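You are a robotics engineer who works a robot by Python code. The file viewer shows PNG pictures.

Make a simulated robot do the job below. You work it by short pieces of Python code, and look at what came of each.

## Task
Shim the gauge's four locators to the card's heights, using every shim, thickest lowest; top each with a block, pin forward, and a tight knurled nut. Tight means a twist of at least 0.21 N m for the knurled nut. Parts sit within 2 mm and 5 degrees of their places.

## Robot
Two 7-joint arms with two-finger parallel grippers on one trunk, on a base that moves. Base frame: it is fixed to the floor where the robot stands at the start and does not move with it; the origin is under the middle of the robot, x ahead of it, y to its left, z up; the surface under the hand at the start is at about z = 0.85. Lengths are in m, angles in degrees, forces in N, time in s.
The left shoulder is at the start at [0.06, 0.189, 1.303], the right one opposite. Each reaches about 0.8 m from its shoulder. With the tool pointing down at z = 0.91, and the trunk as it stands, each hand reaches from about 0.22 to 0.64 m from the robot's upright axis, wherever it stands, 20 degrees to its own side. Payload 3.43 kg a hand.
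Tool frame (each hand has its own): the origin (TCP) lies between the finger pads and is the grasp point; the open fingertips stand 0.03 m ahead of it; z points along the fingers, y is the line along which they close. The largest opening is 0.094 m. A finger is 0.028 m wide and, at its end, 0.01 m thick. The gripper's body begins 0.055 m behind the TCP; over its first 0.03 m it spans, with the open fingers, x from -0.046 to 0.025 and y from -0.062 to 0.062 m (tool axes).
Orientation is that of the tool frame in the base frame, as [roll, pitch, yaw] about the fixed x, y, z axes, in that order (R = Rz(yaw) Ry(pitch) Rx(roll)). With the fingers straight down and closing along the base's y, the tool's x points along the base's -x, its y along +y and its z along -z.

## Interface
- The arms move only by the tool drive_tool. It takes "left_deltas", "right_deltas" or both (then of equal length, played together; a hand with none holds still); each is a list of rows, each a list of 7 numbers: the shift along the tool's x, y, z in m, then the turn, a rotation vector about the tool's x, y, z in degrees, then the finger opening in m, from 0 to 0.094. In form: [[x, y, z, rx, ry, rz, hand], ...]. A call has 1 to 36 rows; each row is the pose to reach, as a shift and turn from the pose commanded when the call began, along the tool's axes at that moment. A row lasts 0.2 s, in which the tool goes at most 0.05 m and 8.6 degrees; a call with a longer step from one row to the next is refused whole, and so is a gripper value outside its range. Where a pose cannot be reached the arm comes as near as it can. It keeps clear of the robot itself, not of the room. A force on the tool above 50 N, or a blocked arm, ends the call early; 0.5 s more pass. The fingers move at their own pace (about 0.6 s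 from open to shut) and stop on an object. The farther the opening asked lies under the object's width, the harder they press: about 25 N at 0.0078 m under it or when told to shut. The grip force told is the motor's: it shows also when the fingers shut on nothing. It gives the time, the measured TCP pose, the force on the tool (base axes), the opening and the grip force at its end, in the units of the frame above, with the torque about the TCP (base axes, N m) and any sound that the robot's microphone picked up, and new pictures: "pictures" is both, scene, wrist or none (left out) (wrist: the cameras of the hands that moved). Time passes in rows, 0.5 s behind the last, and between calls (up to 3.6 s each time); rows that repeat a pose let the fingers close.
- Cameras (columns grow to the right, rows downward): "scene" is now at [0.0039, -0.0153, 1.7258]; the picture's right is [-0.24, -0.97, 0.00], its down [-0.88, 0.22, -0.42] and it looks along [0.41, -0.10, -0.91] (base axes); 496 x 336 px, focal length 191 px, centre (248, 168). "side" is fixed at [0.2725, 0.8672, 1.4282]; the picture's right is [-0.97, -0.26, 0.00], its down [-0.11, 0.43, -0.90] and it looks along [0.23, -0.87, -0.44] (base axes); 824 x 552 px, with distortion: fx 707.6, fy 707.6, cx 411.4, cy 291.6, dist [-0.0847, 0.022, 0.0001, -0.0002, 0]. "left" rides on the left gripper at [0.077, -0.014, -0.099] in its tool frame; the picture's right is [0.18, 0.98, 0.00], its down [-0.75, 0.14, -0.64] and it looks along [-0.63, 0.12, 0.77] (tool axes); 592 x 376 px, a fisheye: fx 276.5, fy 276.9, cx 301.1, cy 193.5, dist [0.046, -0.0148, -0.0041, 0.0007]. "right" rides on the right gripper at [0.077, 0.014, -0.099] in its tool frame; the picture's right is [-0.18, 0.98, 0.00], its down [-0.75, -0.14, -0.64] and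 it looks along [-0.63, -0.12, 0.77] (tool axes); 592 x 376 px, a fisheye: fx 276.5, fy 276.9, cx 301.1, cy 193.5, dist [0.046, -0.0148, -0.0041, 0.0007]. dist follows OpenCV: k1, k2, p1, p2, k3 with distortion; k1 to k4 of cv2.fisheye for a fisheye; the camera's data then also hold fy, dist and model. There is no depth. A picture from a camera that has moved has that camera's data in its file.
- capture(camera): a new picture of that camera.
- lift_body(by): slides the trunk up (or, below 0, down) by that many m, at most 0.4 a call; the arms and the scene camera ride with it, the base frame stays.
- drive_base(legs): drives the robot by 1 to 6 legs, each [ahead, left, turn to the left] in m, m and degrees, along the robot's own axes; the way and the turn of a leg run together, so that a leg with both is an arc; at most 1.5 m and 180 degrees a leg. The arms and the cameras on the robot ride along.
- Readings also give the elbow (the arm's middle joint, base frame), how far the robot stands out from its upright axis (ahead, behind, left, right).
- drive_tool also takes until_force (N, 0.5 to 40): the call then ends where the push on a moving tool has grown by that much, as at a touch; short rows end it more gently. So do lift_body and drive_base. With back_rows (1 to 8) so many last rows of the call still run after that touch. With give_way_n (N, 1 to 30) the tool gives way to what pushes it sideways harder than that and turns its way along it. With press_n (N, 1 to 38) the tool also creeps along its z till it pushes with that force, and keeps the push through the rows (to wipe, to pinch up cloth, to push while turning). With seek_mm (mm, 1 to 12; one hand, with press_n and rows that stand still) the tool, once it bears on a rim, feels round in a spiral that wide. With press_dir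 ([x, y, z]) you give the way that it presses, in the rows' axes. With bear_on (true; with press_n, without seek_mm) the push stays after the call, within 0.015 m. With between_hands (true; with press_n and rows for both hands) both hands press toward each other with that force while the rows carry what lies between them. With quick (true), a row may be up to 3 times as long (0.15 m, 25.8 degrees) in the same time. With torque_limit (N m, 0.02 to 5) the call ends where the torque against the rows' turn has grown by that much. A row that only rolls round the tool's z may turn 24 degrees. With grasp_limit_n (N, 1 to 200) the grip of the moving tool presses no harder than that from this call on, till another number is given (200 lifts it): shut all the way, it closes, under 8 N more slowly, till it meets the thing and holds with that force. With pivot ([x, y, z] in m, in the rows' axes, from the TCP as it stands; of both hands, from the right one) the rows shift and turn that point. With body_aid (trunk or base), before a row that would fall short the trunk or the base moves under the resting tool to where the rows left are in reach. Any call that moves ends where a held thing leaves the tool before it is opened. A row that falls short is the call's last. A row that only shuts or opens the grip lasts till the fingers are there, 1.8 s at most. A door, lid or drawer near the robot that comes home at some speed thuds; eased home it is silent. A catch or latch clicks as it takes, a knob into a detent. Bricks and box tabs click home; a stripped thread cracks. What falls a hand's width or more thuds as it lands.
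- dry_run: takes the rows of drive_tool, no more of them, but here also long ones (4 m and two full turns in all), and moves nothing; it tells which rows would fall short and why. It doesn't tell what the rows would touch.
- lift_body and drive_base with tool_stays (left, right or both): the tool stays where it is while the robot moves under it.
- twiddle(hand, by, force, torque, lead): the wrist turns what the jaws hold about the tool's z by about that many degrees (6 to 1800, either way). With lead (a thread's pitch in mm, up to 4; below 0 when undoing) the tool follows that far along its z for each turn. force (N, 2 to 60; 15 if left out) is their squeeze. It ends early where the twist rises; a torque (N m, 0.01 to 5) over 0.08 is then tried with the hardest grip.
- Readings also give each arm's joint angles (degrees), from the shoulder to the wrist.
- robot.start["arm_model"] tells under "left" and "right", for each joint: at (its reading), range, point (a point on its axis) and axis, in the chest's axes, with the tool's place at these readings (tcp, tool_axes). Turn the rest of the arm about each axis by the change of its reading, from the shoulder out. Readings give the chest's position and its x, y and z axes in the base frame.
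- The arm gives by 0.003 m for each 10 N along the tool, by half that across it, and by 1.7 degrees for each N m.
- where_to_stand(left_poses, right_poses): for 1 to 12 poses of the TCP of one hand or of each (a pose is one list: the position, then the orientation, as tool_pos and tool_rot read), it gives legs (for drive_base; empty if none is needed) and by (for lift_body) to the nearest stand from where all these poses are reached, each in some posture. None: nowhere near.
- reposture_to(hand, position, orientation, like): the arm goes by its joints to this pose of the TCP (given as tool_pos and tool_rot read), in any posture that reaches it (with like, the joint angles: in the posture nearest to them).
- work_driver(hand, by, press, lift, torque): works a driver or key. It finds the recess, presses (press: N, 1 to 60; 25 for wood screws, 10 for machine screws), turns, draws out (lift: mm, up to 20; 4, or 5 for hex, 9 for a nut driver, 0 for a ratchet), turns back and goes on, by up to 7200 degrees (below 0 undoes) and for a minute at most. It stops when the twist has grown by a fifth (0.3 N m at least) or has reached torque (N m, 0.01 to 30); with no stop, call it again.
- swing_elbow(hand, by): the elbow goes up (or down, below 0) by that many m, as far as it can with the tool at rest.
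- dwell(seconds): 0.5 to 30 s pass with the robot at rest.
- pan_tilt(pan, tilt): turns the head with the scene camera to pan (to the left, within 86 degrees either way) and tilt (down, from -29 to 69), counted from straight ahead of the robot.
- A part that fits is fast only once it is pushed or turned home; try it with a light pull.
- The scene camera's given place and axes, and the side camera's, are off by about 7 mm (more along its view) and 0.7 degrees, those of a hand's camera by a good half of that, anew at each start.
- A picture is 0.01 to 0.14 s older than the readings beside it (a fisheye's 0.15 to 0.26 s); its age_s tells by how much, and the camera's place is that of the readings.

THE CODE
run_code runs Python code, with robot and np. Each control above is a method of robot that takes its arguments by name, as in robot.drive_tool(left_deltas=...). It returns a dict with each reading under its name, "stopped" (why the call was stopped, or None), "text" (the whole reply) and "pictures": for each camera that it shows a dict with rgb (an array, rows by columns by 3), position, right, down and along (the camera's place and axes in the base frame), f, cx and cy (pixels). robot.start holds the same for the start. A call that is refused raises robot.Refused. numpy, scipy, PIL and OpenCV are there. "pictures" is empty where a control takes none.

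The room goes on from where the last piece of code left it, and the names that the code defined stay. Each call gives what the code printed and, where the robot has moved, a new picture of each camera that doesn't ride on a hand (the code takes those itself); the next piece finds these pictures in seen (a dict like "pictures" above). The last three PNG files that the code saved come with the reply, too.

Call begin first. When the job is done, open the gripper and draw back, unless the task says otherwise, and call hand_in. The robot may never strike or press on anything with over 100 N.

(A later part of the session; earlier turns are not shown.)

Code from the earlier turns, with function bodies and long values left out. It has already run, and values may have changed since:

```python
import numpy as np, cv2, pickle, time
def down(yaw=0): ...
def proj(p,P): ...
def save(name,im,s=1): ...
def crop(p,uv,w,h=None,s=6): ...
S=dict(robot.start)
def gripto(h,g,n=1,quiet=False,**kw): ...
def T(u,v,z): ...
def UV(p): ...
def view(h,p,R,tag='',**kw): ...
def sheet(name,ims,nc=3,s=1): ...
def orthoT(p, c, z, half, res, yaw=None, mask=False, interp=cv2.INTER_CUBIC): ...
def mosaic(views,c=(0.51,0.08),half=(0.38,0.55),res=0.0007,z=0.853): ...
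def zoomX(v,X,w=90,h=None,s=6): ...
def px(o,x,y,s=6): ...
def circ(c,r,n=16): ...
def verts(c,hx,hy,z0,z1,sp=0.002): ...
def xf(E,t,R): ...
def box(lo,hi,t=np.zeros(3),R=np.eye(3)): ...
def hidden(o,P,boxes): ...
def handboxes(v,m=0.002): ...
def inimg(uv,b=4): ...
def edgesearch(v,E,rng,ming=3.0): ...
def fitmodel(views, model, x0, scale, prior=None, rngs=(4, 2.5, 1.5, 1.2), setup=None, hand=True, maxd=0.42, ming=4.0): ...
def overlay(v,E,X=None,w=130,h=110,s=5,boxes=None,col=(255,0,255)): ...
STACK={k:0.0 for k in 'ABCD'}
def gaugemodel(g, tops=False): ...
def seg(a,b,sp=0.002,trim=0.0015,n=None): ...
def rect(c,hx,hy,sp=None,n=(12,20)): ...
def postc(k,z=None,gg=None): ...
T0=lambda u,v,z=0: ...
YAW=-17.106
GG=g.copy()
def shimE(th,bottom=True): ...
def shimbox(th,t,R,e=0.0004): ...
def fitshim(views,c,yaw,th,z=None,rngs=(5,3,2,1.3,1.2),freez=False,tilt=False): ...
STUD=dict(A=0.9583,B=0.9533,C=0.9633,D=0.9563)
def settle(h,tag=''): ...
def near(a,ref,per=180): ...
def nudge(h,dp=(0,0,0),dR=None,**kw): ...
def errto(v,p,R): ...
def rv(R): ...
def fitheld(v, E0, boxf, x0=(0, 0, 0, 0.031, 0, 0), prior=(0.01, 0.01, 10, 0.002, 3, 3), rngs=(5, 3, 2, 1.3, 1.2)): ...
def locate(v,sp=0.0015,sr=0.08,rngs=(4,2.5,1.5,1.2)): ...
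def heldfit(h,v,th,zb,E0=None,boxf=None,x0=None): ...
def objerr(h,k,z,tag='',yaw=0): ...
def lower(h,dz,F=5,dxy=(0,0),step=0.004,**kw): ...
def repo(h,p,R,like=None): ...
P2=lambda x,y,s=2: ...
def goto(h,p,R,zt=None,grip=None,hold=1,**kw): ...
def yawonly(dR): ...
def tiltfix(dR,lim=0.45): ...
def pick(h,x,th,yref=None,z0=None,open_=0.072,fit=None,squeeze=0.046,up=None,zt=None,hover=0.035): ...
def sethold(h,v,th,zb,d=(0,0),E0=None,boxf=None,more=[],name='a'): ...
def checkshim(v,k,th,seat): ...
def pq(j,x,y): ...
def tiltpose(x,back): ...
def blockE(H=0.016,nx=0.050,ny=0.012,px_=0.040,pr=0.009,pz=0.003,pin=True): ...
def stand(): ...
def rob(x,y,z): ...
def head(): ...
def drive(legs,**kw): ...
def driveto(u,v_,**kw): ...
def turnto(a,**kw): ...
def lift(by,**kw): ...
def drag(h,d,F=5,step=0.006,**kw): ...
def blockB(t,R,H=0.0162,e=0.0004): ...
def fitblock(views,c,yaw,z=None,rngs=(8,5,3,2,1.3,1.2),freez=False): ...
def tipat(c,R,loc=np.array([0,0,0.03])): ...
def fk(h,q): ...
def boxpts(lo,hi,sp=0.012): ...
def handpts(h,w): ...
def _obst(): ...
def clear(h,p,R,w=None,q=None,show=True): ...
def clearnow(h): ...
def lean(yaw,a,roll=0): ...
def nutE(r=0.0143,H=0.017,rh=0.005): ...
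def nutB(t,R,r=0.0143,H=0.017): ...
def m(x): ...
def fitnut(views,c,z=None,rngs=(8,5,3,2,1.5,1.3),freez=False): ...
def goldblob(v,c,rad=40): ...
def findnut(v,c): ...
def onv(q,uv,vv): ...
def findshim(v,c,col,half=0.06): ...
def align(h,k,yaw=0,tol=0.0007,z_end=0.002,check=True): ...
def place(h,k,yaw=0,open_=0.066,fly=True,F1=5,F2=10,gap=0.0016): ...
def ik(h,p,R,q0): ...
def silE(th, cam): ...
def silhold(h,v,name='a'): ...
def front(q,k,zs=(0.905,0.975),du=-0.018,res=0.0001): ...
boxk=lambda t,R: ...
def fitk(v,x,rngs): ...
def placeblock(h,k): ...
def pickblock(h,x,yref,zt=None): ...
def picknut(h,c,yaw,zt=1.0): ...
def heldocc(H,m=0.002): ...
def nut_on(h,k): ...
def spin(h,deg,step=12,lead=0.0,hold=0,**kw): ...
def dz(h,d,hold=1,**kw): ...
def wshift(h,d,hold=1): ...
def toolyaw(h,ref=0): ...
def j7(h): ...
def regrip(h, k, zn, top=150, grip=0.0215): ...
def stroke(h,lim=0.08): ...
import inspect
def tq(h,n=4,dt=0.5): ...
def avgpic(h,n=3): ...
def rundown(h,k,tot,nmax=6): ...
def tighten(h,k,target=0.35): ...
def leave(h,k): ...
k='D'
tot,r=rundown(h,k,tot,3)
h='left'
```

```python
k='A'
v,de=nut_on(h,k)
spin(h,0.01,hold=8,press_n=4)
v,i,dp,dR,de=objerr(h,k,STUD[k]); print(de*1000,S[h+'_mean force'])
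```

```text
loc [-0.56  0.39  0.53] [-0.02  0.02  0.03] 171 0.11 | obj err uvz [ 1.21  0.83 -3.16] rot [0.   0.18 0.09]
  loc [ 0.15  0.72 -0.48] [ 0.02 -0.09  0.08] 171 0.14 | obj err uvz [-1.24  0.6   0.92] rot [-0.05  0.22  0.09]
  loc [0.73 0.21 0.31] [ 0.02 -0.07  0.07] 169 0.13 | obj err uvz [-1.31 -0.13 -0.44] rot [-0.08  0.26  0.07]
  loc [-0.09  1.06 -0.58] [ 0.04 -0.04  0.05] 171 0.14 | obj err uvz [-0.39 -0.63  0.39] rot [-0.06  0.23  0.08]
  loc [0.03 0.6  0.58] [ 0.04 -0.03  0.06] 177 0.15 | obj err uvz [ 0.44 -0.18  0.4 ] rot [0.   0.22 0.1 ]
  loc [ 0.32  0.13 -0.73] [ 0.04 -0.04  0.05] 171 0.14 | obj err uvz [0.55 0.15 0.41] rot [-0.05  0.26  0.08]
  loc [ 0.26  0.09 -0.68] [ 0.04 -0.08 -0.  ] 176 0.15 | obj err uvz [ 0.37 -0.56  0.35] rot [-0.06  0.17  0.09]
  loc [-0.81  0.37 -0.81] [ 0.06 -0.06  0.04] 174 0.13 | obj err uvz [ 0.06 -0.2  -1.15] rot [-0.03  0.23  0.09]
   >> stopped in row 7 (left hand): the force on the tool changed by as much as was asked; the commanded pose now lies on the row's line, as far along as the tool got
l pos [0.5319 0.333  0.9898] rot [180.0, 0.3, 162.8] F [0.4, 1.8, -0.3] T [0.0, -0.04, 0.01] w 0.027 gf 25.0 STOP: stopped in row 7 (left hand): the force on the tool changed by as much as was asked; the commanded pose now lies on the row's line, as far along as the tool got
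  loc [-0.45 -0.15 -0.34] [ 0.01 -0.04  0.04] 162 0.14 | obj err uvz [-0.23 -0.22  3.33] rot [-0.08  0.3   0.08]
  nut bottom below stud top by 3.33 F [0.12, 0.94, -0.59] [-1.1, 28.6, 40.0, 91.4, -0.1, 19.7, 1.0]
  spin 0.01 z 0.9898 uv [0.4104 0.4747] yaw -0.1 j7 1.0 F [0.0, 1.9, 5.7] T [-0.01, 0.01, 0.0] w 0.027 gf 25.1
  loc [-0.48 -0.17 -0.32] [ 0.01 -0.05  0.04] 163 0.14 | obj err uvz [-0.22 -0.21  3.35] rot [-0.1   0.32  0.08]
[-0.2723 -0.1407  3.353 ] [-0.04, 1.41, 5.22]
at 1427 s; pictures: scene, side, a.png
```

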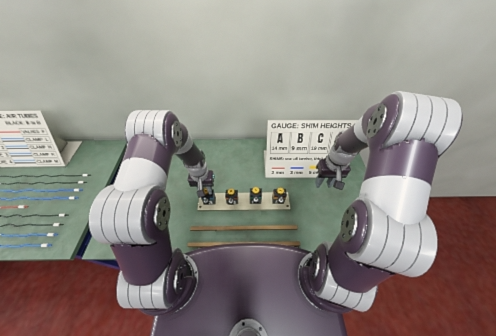

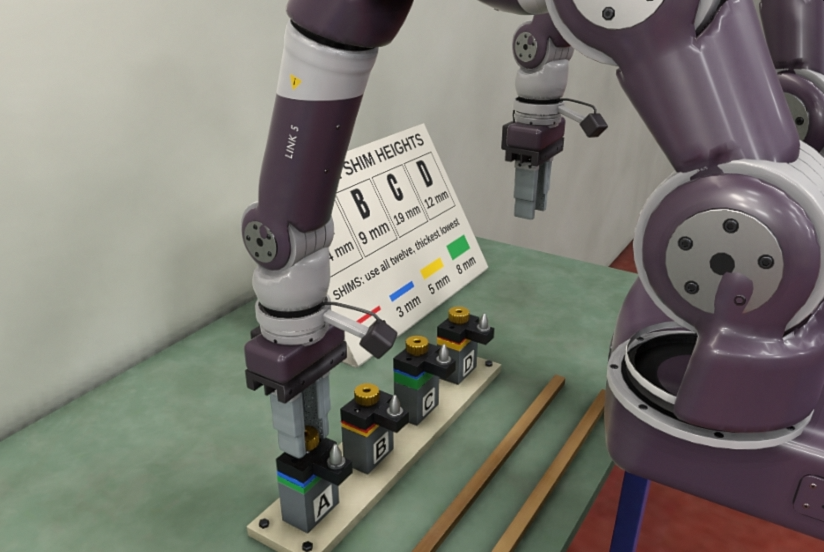

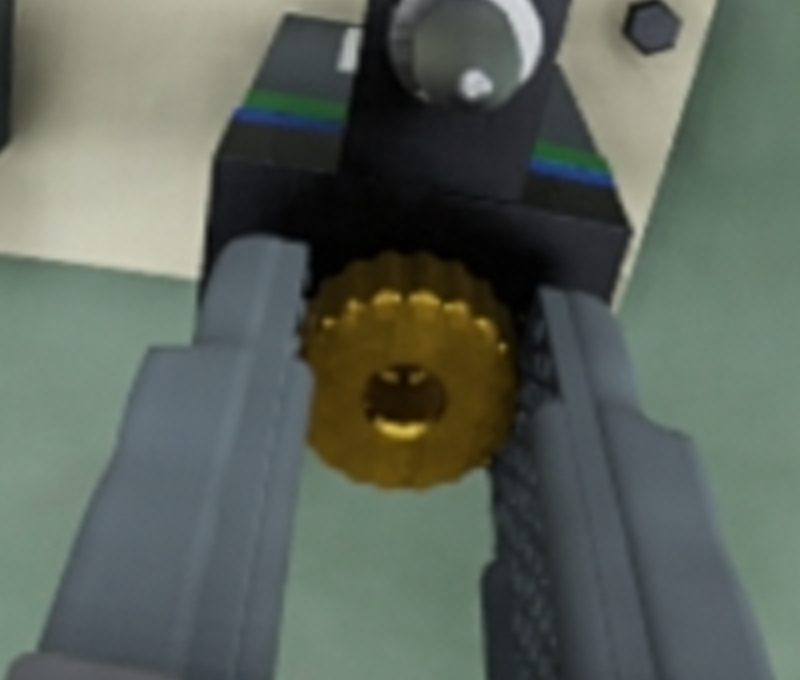

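```python
r=spin(h,160,step=8,press_n=4,torque_limit=0.15,pivot=[0.0005,0,0]); tot=160
assert not r['stopped']
ok=True
for it in range(2):
    z0=S[h+'_tool_pos'][2]
    r=dz(h,0.003,hold=3,until_force=4-it); print('pull',bool(r['stopped']),S[h+'_tool_pos'][2]-z0,S[h+'_ft_force']); ok&=bool(r['stopped'])
if ok: tot,r=rundown(h,k,tot,5)
```

```text
spin 160 z 0.9908 uv [0.407  0.4745] yaw -160.0 j7 -159.4 F [-0.1, 0.6, 1.3] T [0.0, -0.04, 0.04] w 0.027 gf 24.9
   >> stopped in row 4 (left hand): the force on the tool changed by as much as was asked; the commanded pose now lies on the row's line, as far along as the tool got
pull True 9.999999999998899e-05 [-0.8, 0.8, -1.6]
   >> stopped in row 2 (left hand): the force on the tool changed by as much as was asked; the commanded pose now lies on the row's line, as far along as the tool got
pull True 0.0 [-0.9, 1.4, -0.8]
  spin -159.994 z 0.9898 uv [0.4091 0.4736] yaw 0.3 j7 1.9 F [-0.1, 0.1, -0.5] T [-0.01, -0.02, 0.02] w 0.0329 gf 0.0
  nut off [0.02 0.42] tool err [0.51 0.66 2.29]
  spin -150 z 0.9906 uv [0.4096 0.4737] yaw 150.2 j7 150.4 F [0.3, -0.3, 0.3] T [0.02, -0.02, -0.01] w 0.0329 gf 0.0
  spin 315.3 z 0.9895 uv [0.411  0.4738] yaw -165.6 j7 -164.9 F [1.4, 0.9, 0.4] T [-0.01, -0.06, 0.04] w 0.0263 gf 14.4
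total 475 None
  spin -165.19400000000002 z 0.9893 uv [0.4089 0.4726] yaw 0.1 j7 1.2 F [0.0, -0.2, -0.5] T [-0.01, -0.02, -0.01] w 0.0334 gf 0.0
  nut off [0.06 0.23] tool err [ 0.44 -0.36  0.53]
  spin -150 z 0.9893 uv [0.4088 0.4718] yaw 150.1 j7 150.8 F [-0.7, 0.1, 0.1] T [0.02, -0.02, 0.01] w 0.0334 gf 0.1
  spin 316.2 z 0.9898 uv [0.4096 0.4746] yaw -166.7 j7 -165.6 F [3.2, 0.3, 0.3] T [-0.01, -0.04, 0.03] w 0.0263 gf 14.1
total 792 None
  spin -166.294 z 0.9876 uv [0.4082 0.4733] yaw 0.1 j7 1.5 F [-0.7, -0.1, 1.6] T [0.03, 0.01, -0.04] w 0.0332 gf 0.0
  nut off [0.02 0.03] tool err [0.61 1.08 0.38]
  spin -150 z 0.9887 uv [0.4089 0.4747] yaw 150.0 j7 149.6 F [0.2, 0.7, 0.0] T [-0.02, -0.01, -0.02] w 0.0332 gf 0.1
  spin 315.0 z 0.9863 uv [0.4093 0.4748] yaw -165.2 j7 -164.3 F [-0.1, 1.1, 3.2] T [-0.01, -0.04, 0.01] w 0.0267 gf 14.3
total 1106 None
  spin -165.19400000000002 z 0.9862 uv [0.4104 0.4749] yaw 0.3 j7 0.7 F [-0.8, -0.2, 0.4] T [0.01, 0.0, 0.0] w 0.0324 gf 0.0
  nut off [0.11 0.22] tool err [ 0.42 -0.56  1.85]
  spin -150 z 0.9869 uv [0.4089 0.4727] yaw 150.3 j7 150.2 F [-0.2, 0.0, -1.0] T [0.04, -0.02, 0.0] w 0.0324 gf 0.0
  spin 315.4 z 0.9846 uv [0.4086 0.4736] yaw -165.2 j7 -164.6 F [-0.7, -2.3, 1.6] T [-0.03, 0.0, 0.01] w 0.0272 gf 14.7
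total 1421 None
  spin -165.294 z 0.9844 uv [0.409  0.4745] yaw 0.1 j7 0.7 F [-0.1, 0.1, 0.4] T [0.01, 0.02, 0.03] w 0.0332 gf 0.0
  nut off [-0.28  0.18] tool err [ 0.31 -1.04  2.32]
  spin -150 z 0.9857 uv [0.4103 0.4724] yaw 150.2 j7 150.1 F [0.5, -0.5, -0.8] T [0.0, -0.03, -0.01] w 0.0332 gf 0.0
   >> stopped in row 3 (left hand): the torque grew by the amount asked; the commanded pose is now the measured one
  spin 315.7 z 0.9858 uv [0.4106 0.4733] yaw 131.1 j7 132.0 F [0.9, 2.0, -1.2] T [0.06, -0.09, -0.07] w 0.0263 gf 13.9
total 1440 stopped in row 3 (left hand): the torque grew by the amount asked; the commanded pose is now the measured one
at 1502 s; pictures: scene, side, a.png
```

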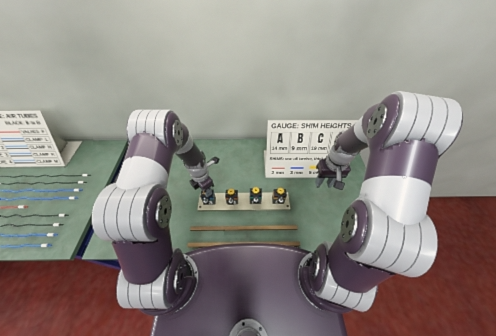

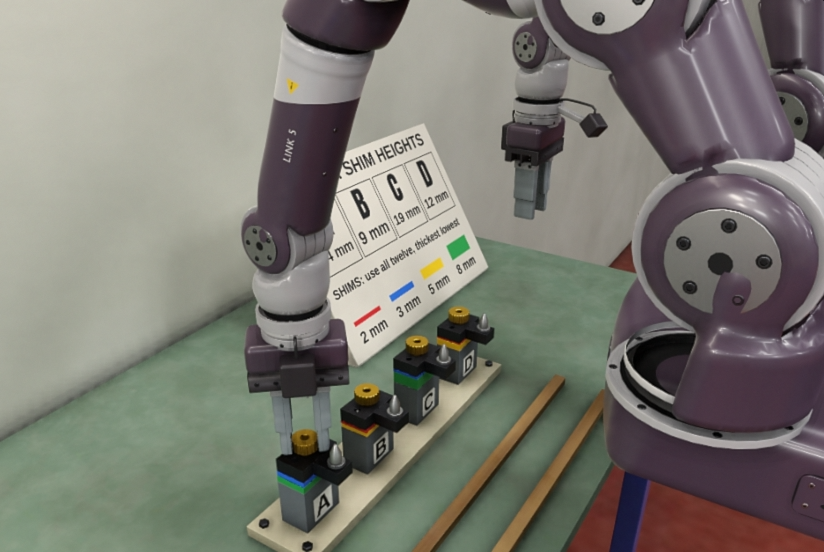

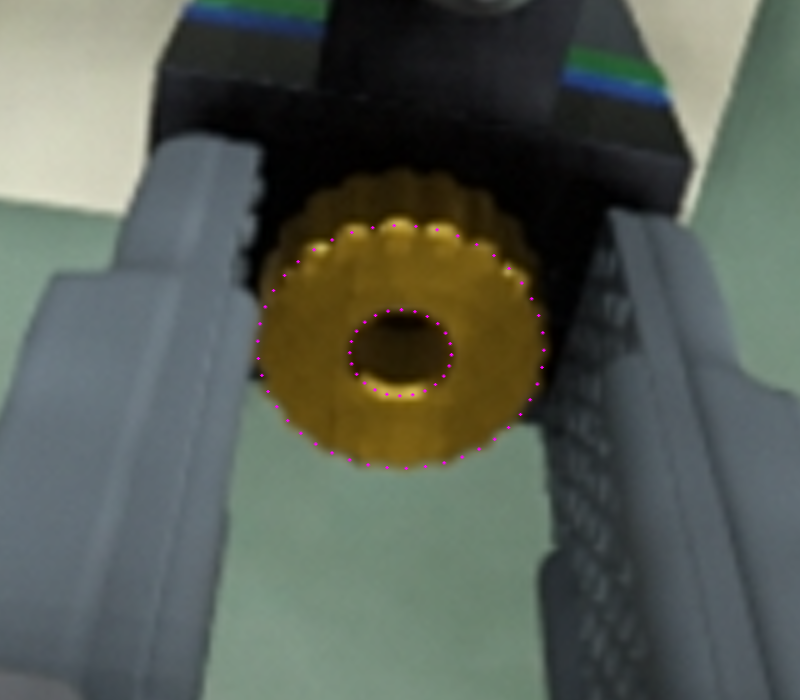

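```python
print(tighten(h,k))
```

```text
spin 72 z 0.9856 uv [0.4086 0.4724] yaw 59.9 j7 59.8 F [-4.1, 0.8, -0.4] T [-0.01, 0.13, 0.31] w 0.026 gf 24.7
   base 0.003 turned 72.3
   >> stopped in row 6 (left hand): the torque grew by the amount asked; the commanded pose is now the measured one
  spin 72 z 0.9855 uv [0.4086 0.4725] yaw 50.0 j7 50.5 F [-0.2, 1.0, 0.5] T [-0.03, 0.0, -0.06] w 0.026 gf 24.8
   base 0.127 turned 81.6
  spin 16 z 0.9855 uv [0.4083 0.4726] yaw 34.6 j7 35.2 F [-2.8, 2.0, 0.1] T [0.03, 0.02, 0.28] w 0.0263 gf 25.1
   check: base -0.043 turned 15.4
False
at 1530 s; pictures: scene, side, a.png
```

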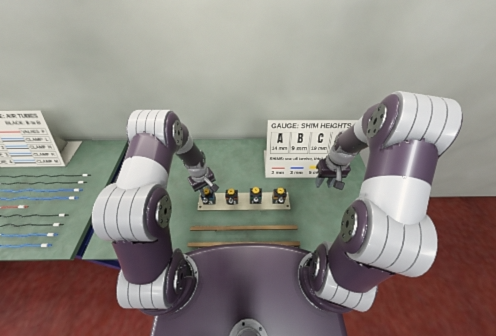

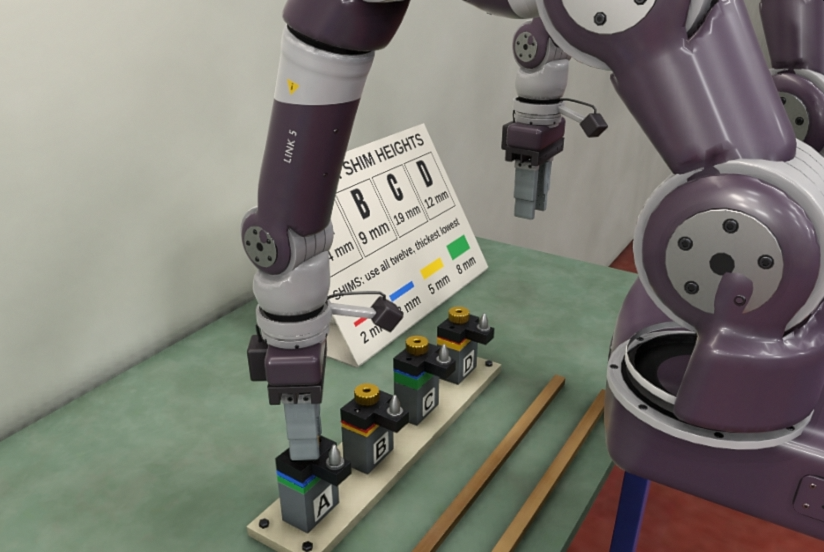

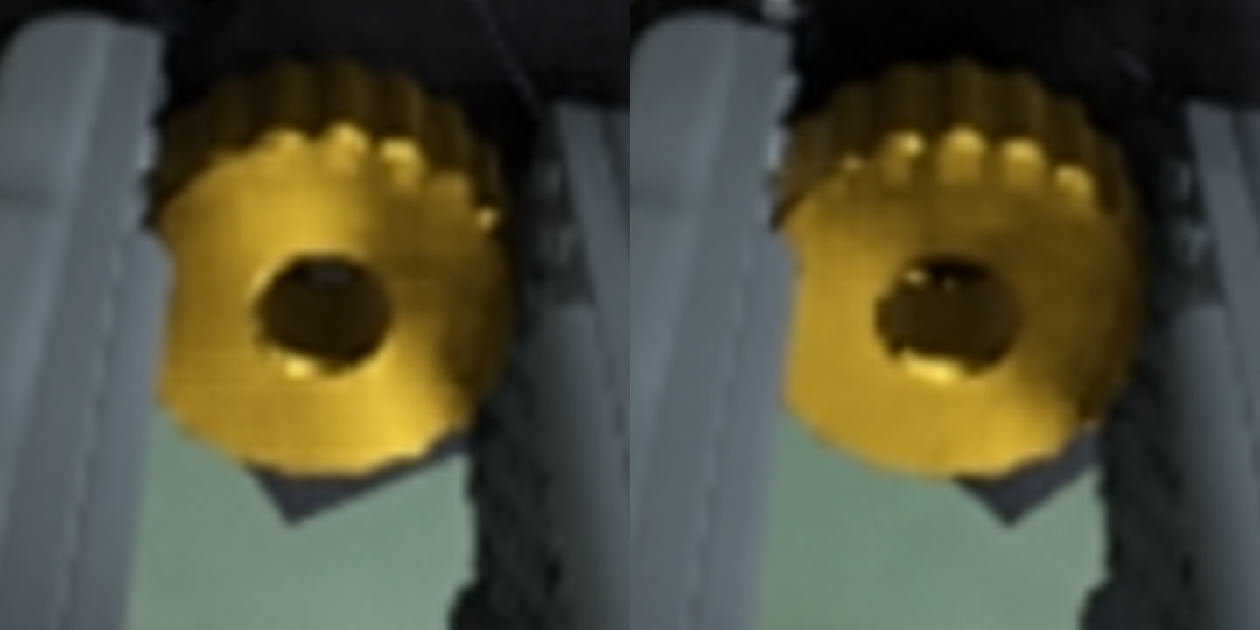

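```python
for it in range(2):
    b=tq(h,3)[2]; a=j7(h)
    r=spin(h,16,step=0.5,lead=1.25,torque_limit=round(float(0.34-b),3)); print('   check: base',b,'turned',round(a-j7(h),1))
    if r['stopped'] and a-j7(h)<3 and it>0: break
leave(h,k)
```

```text
spin 16 z 0.9852 uv [0.4082 0.4733] yaw 18.3 j7 18.9 F [-0.7, 2.9, -0.8] T [0.03, 0.02, 0.16] w 0.0271 gf 25.2
   check: base 0.15 turned 15.9
  spin 16 z 0.9853 uv [0.4093 0.4735] yaw 1.9 j7 3.1 F [-0.6, 4.1, -0.5] T [-0.03, 0.04, -0.04] w 0.0261 gf 24.5
   check: base 0.107 turned 15.8
l pos [0.5305 0.3318 0.9855] rot [179.9, -0.4, 164.9] F [-0.5, -0.3, 0.3] T [-0.03, 0.0, 0.02] w 0.0334 gf 0.1 
  spin 2.0060000000000073 z 1.0552 uv [0.4081 0.4728] yaw -0.2 j7 1.1 F [-0.1, -0.4, -0.2] T [-0.01, 0.02, -0.02] w 0.0334 gf 0.2
[0.4089 0.4745 0.    ] [0.4093 0.4742 0.    ] 0.36475047574048247
at 1555 s; pictures: scene, side, b.png
```

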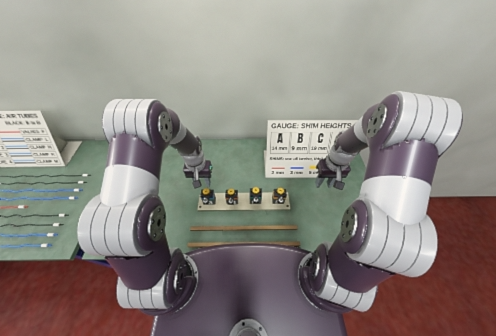

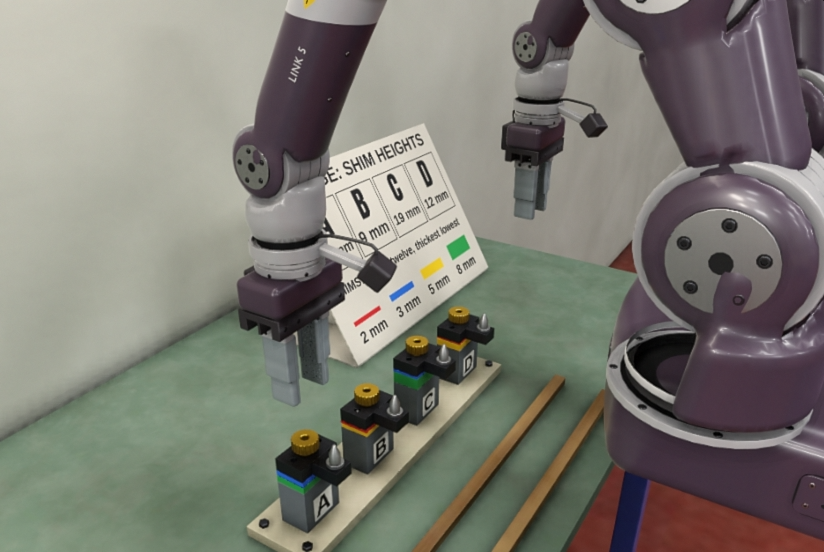

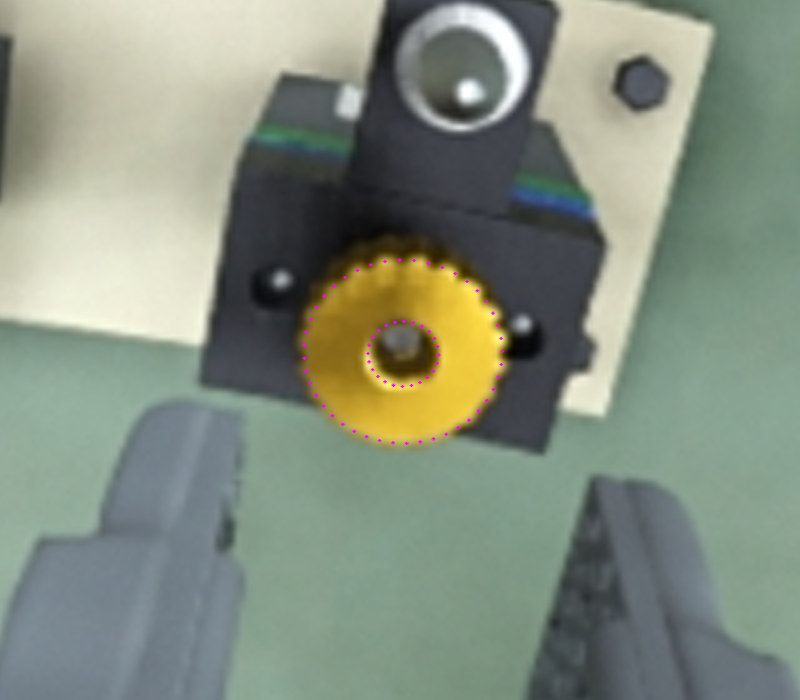

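```python
zn=0.9203+STACK[k]
def descend(h,k):
    zn=0.9203+STACK[k]
    for zt in (zn+0.065,zn+0.045,zn+0.035):
        v=settle(h); locate(v)
        e=postc(k,zt,GG)-(v['etp']+v['etR']@[0,0.0003,0]+(v['etR'][:,2]*0.025)*[1,1,0]); print('  err',(UV(e)*1000).round(1))
        r=nudge(h,e*[0.7,0.7,1],until_force=4,step=0.005,ease=False)
        assert not r['stopped']
    v=settle(h); locate(v); e=postc(k,zn+0.035,GG)-(v['etp']+v['etR']@[0,0.0003,0]+(v['etR'][:,2]*0.025)*[1,1,0]); print('  err',(UV(e)*1000).round(1))
descend(h,k)
gripto(h,0.017,n=3)
v1=avgpic(h); b=tq(h,3)[2]; a=j7(h)
r=spin(h,6,step=0.5,lead=1.25,torque_limit=round(float(0.28-b),3)); print('   check: base',b,'turned',round(a-j7(h),1)); print(r['text'][-300:])
v2=avgpic(h); c0=proj(v1,postc(k,STUD[k]+0.007,GG))
save('a',np.hstack([np.asarray(crop(q,c0,90,90,7)[0]) for q in (v1,v2)]))
```

```text
err [  0.4   0.6 -39.4]
  err [ -0.    1.3 -20.5]
  err [ -0.4   1.5 -10.3]
  err [-2.  -1.2 -0. ]
l pos [0.5333 0.3315 0.9848] rot [180.0, -0.3, 162.8] F [-1.3, -2.7, 0.2] T [-0.06, -0.02, -0.01] w 0.026 gf 22.6 
   >> stopped in row 9 (left hand): the torque grew by the amount asked; the commanded pose is now the measured one
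  spin 6 z 0.985 uv [0.412  0.4739] yaw -2.8 j7 -3.0 F [-1.3, -2.7, 0.2] T [-0.05, -0.06, -0.01] w 0.0261 gf 22.3
   check: base -0.023 turned 3.7
: [0.472, 0.25, 0.257, 0.342]
chest position: [0.0736, 0.2824, 1.2729]
chest axes: [[0.9559, -0.2937, -0.0017], [0.2937, 0.9559, 0.0007], [0.0014, -0.0011, 1.0]]
head pan, tilt: [-0.1, 55.0]
stopped in row 9 (left hand): the torque grew by the amount asked; the commanded pose is now the measured one
at 1566 s; pictures: scene, side, a.png
```

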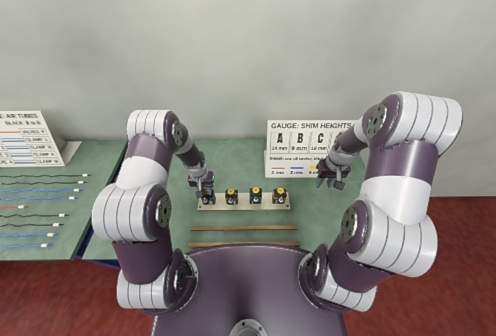

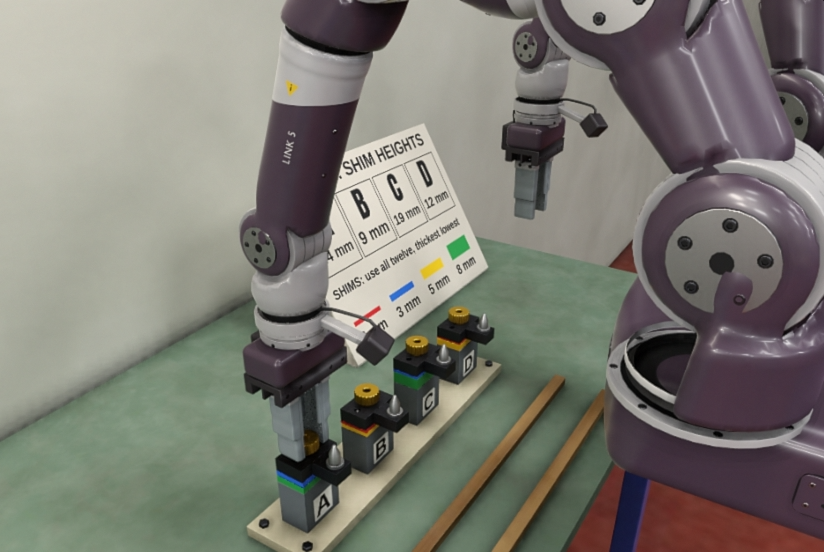

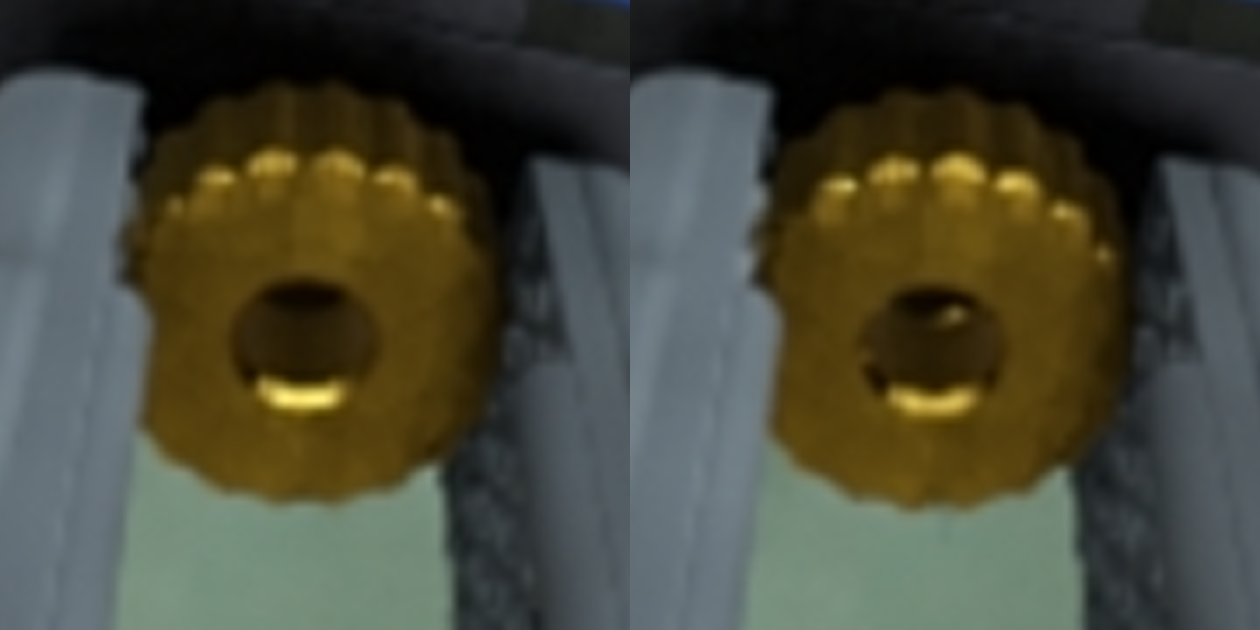

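```python
b=tq(h,3)[2]; a=j7(h)
r=spin(h,6,step=0.5,lead=1.25,torque_limit=round(float(0.33-b),3)); print('   check: base',b,'turned',round(a-j7(h),1))
leave(h,k)
dz(h,0.04)
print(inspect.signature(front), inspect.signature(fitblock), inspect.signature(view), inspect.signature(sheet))
```

```text
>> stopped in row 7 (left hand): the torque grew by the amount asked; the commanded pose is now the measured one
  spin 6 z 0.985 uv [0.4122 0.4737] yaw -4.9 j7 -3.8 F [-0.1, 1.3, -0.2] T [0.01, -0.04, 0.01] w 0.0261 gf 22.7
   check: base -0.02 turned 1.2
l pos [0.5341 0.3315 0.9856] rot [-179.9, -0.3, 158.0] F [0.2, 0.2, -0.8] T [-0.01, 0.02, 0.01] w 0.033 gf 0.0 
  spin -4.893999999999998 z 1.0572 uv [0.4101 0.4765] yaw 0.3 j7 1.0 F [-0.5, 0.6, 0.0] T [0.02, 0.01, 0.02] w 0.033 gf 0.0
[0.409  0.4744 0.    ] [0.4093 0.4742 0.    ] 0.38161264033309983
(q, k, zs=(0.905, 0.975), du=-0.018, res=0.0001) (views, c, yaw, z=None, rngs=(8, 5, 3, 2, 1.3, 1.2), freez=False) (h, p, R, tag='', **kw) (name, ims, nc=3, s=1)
at 1577 s; pictures: scene, side, b.png
```

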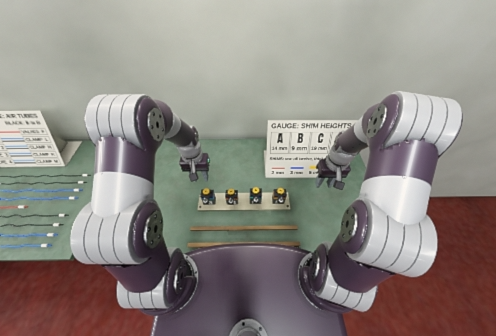

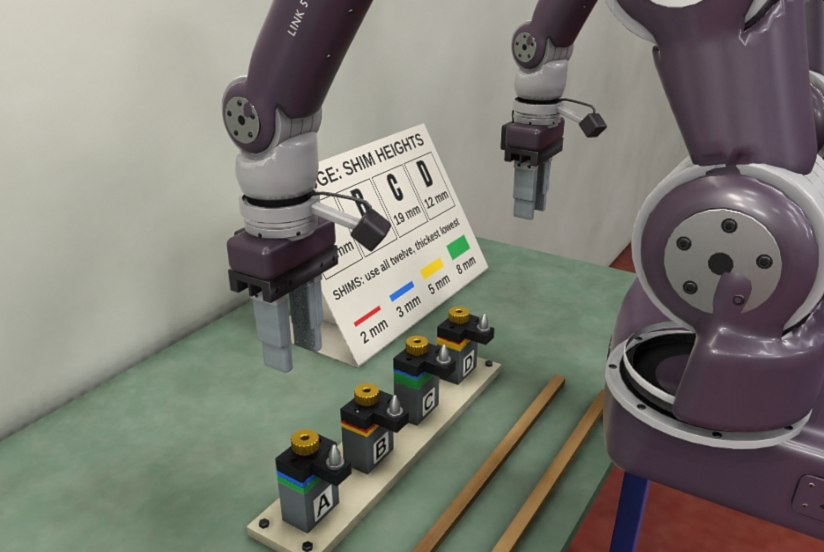

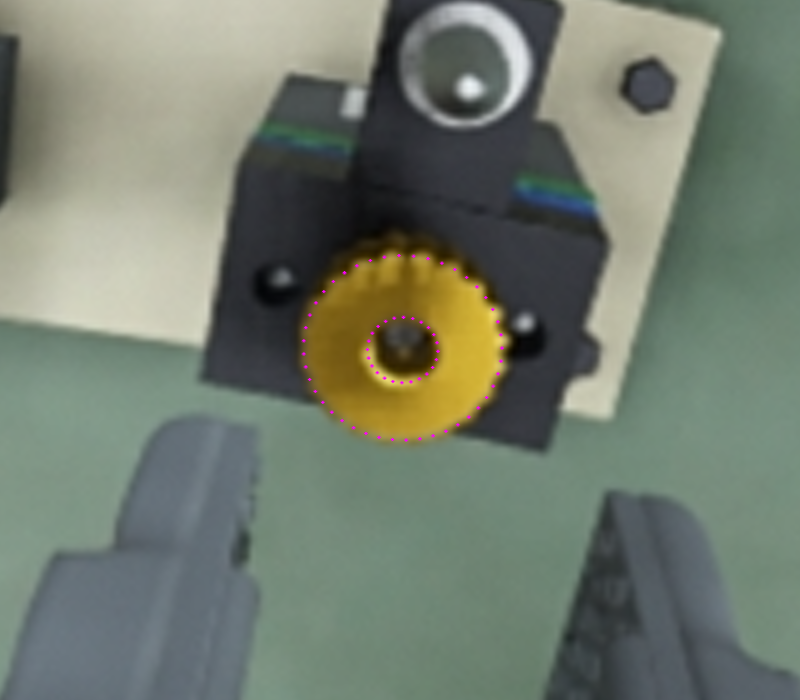

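```python
r=driveto(-0.11,0.29); print(stand())
ims=[];raw=[]
for hh,kk in (('left','A'),('left','B'),('right','C'),('right','D')):
    c=UV(postc(kk,0,GG))
    goto(hh,T(0.335,c[1],1.025),down(YAW),zt=1.05,grip=0.08,quiet=True)
    v=settle(hh); locate(v)
    try:
        f=front(v,kk); ims.append(np.asarray(f))
    except Exception as e: print('front',e)
    raw.append(np.asarray(crop(v,proj(v,postc(kk,0.945,GG)),130,130,4)[0])[::-1,::-1])
    try:
        x,i=fitblock([v],postc(kk,0,GG),YAW,z=0.9203+STACK[kk]-0.016); print(kk,np.round(x,4),round(i['med'],2),np.round(postc(kk,0,GG),4))
    except Exception as e: print('fit',e)
    if kk=='B': goto(hh,T(0.33,0.56,1.10),down(YAW),zt=1.10,quiet=True)
goto('right',T(0.31,0.02,1.10),down(YAW),zt=1.10,quiet=True)
save('a',np.vstack([np.hstack(raw[:2]),np.hstack(raw[2:])]))
if len(ims)==4: print(ims[0].shape); save('b',np.vstack([np.hstack(ims[:2]),np.hstack(ims[2:])]))
```

```text
stand [-0.1187  0.2913 -0.194 ] stopped None out [0.474, 0.26, 0.255, 0.342] chest z 1.2741
[-0.1187  0.2913 -0.194 ]
A [  0.5302   0.3326 -18.8225   0.9345   0.       0.    ] 0.34 [0.5307 0.3328 0.    ]
B [  0.4977   0.2275 -19.1669   0.9295   0.       0.    ] 0.37 [0.4983 0.2276 0.    ]
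C [  0.4656   0.1223 -18.2948   0.9395   0.       0.    ] 0.23 [0.4659 0.1224 0.    ]
D [  0.433    0.0172 -18.193    0.9325   0.       0.    ] 0.24 [0.4336 0.0172 0.    ]
(700, 720, 3)
at 1598 s; pictures: scene, side, a.png, b.png
```

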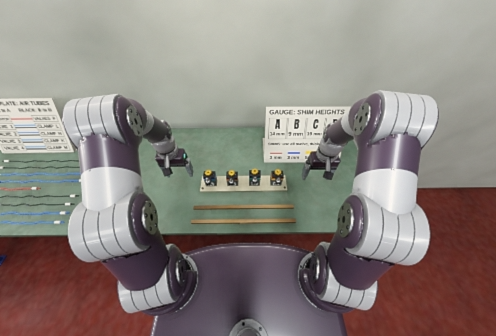

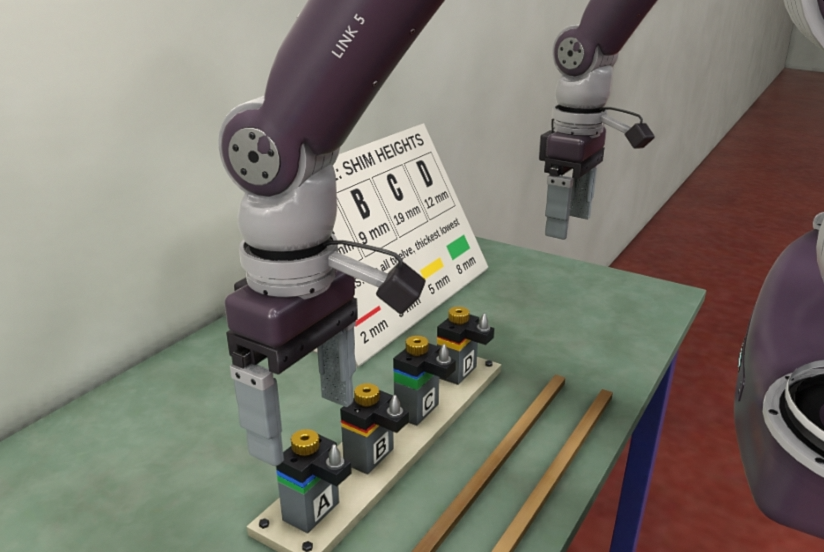

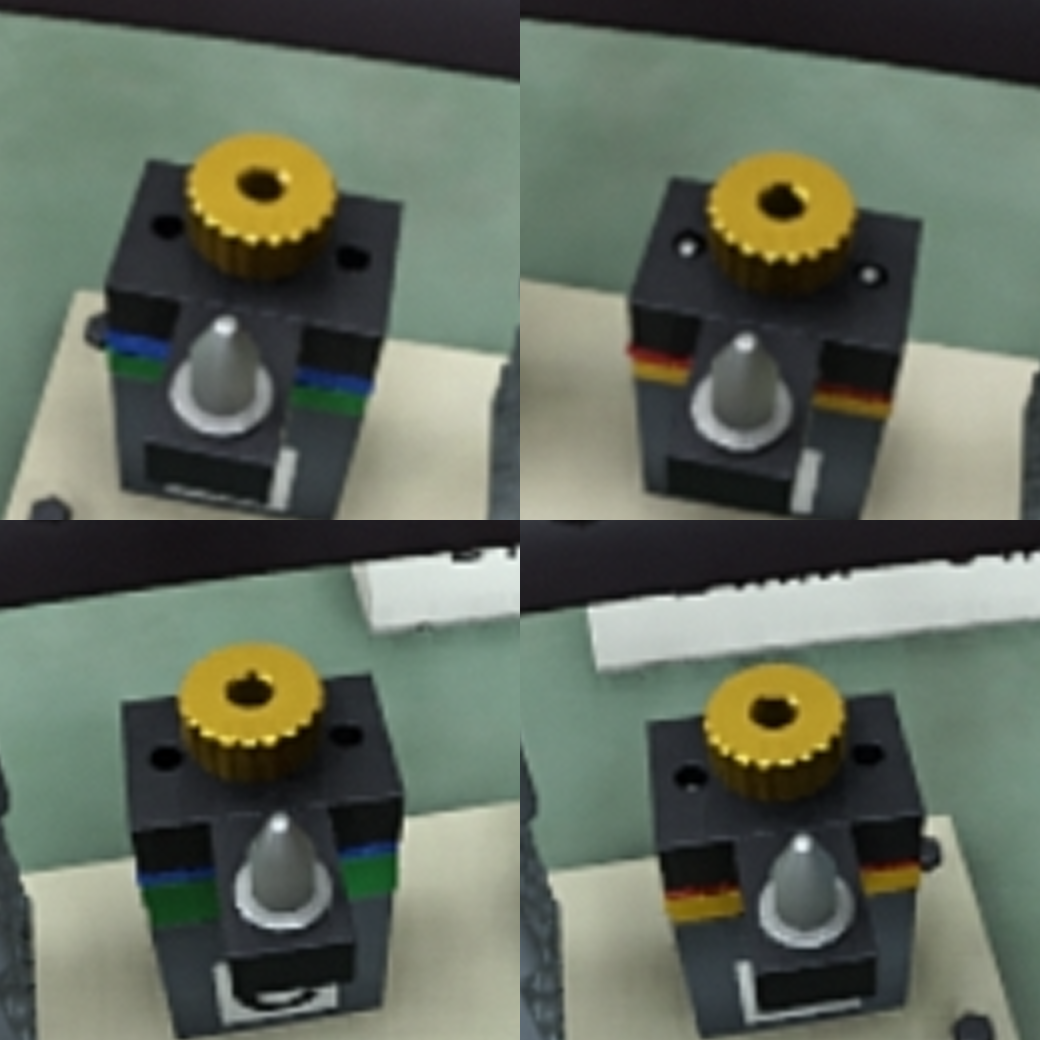

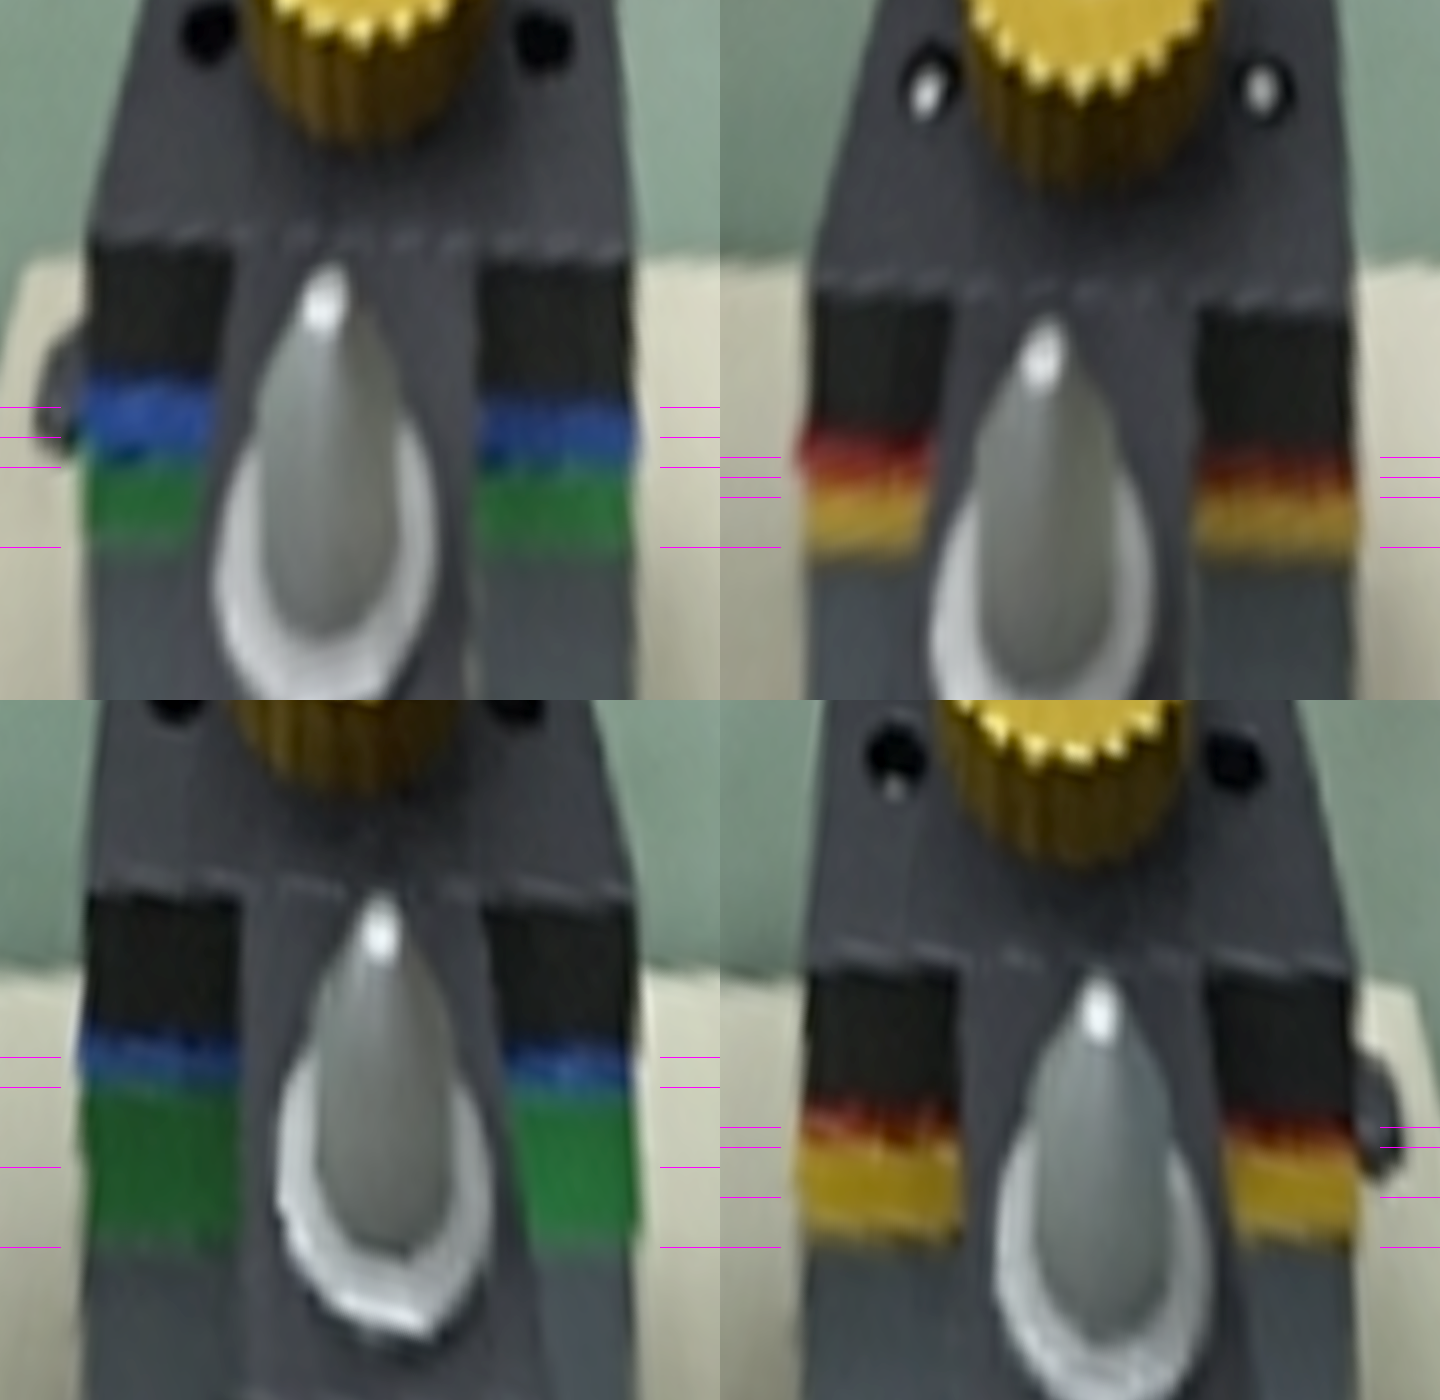

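```python
r=driveto(-0.30,0.29); print(stand())
print(UV(S['left_tool_pos']),UV(S['right_tool_pos']),S['left_gripper_width'],S['right_gripper_width'])
q=robot.capture(camera='side')['pictures']['side']['rgb']
from PIL import Image
Image.fromarray(q[100:552,220:560]).resize((1020,1356),Image.LANCZOS).save('a.png')
```

```text
stand [-0.2929  0.2858  0.206 ] stopped None out [0.492, 0.249, 0.325, 0.325] chest z 1.273
[-0.2929  0.2858  0.206 ]
[0.1486 0.5591 1.0992] [0.1284 0.0176 1.1   ] 0.0803 0.0803
at 1600 s; pictures: scene, side, a.png
```

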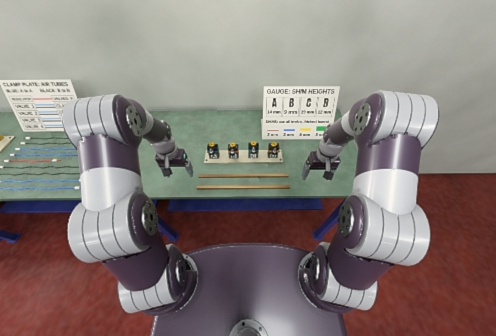

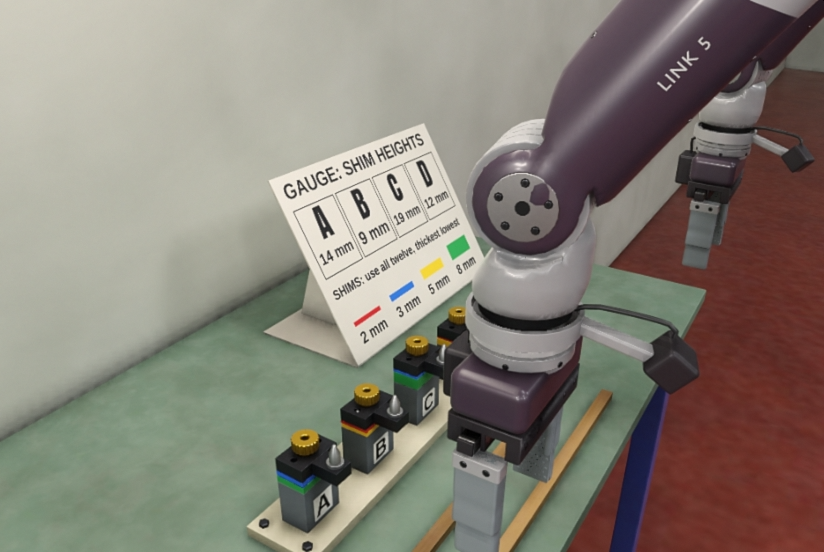

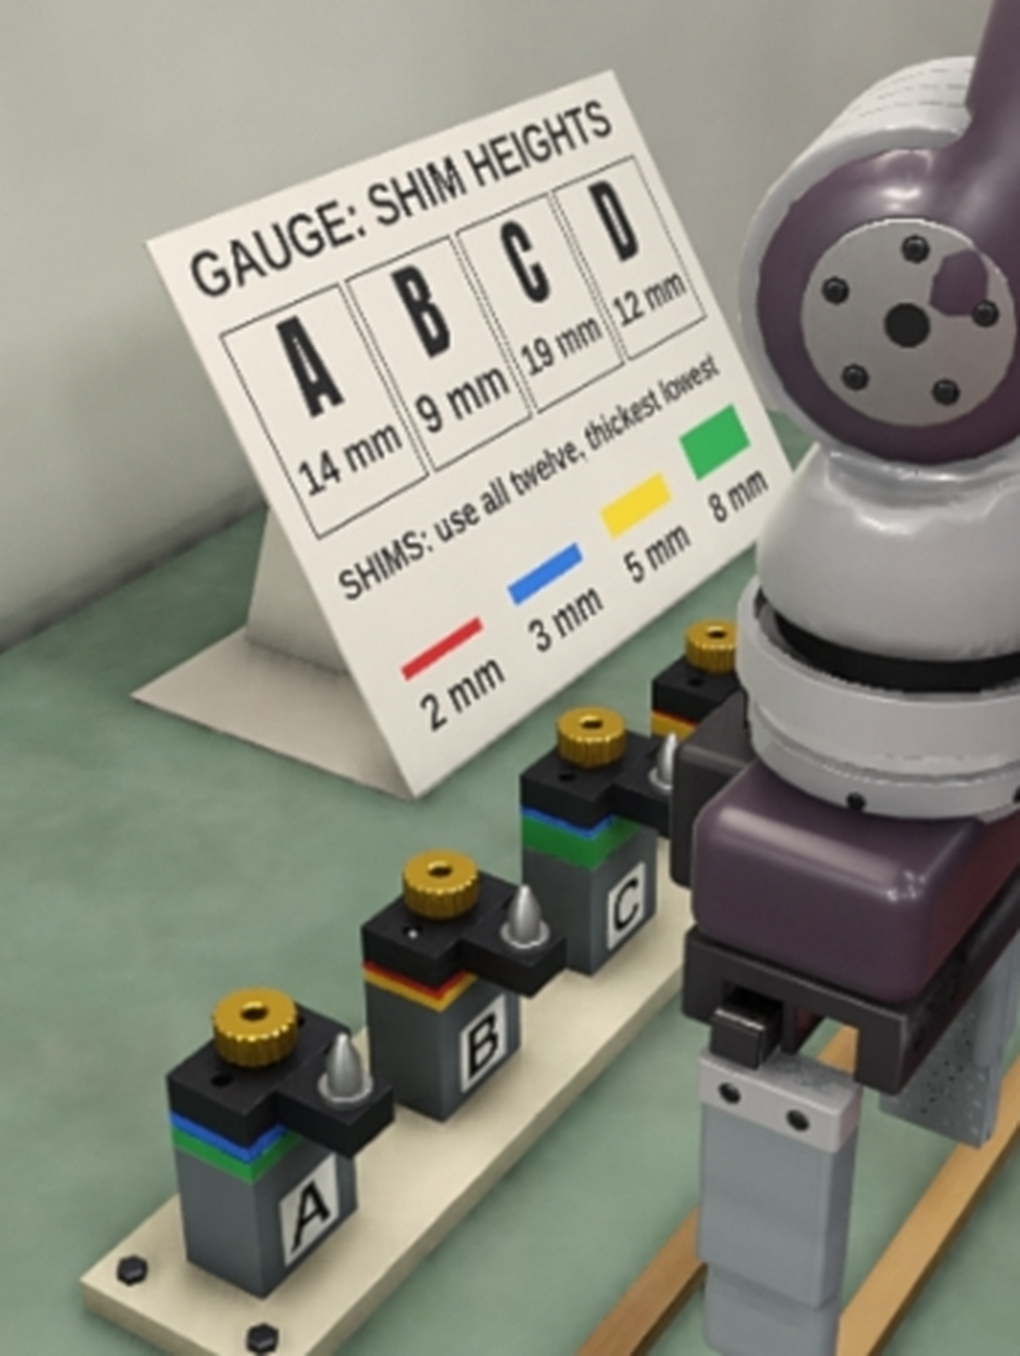

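Request:
hand_in()

```text
Handed in.
```

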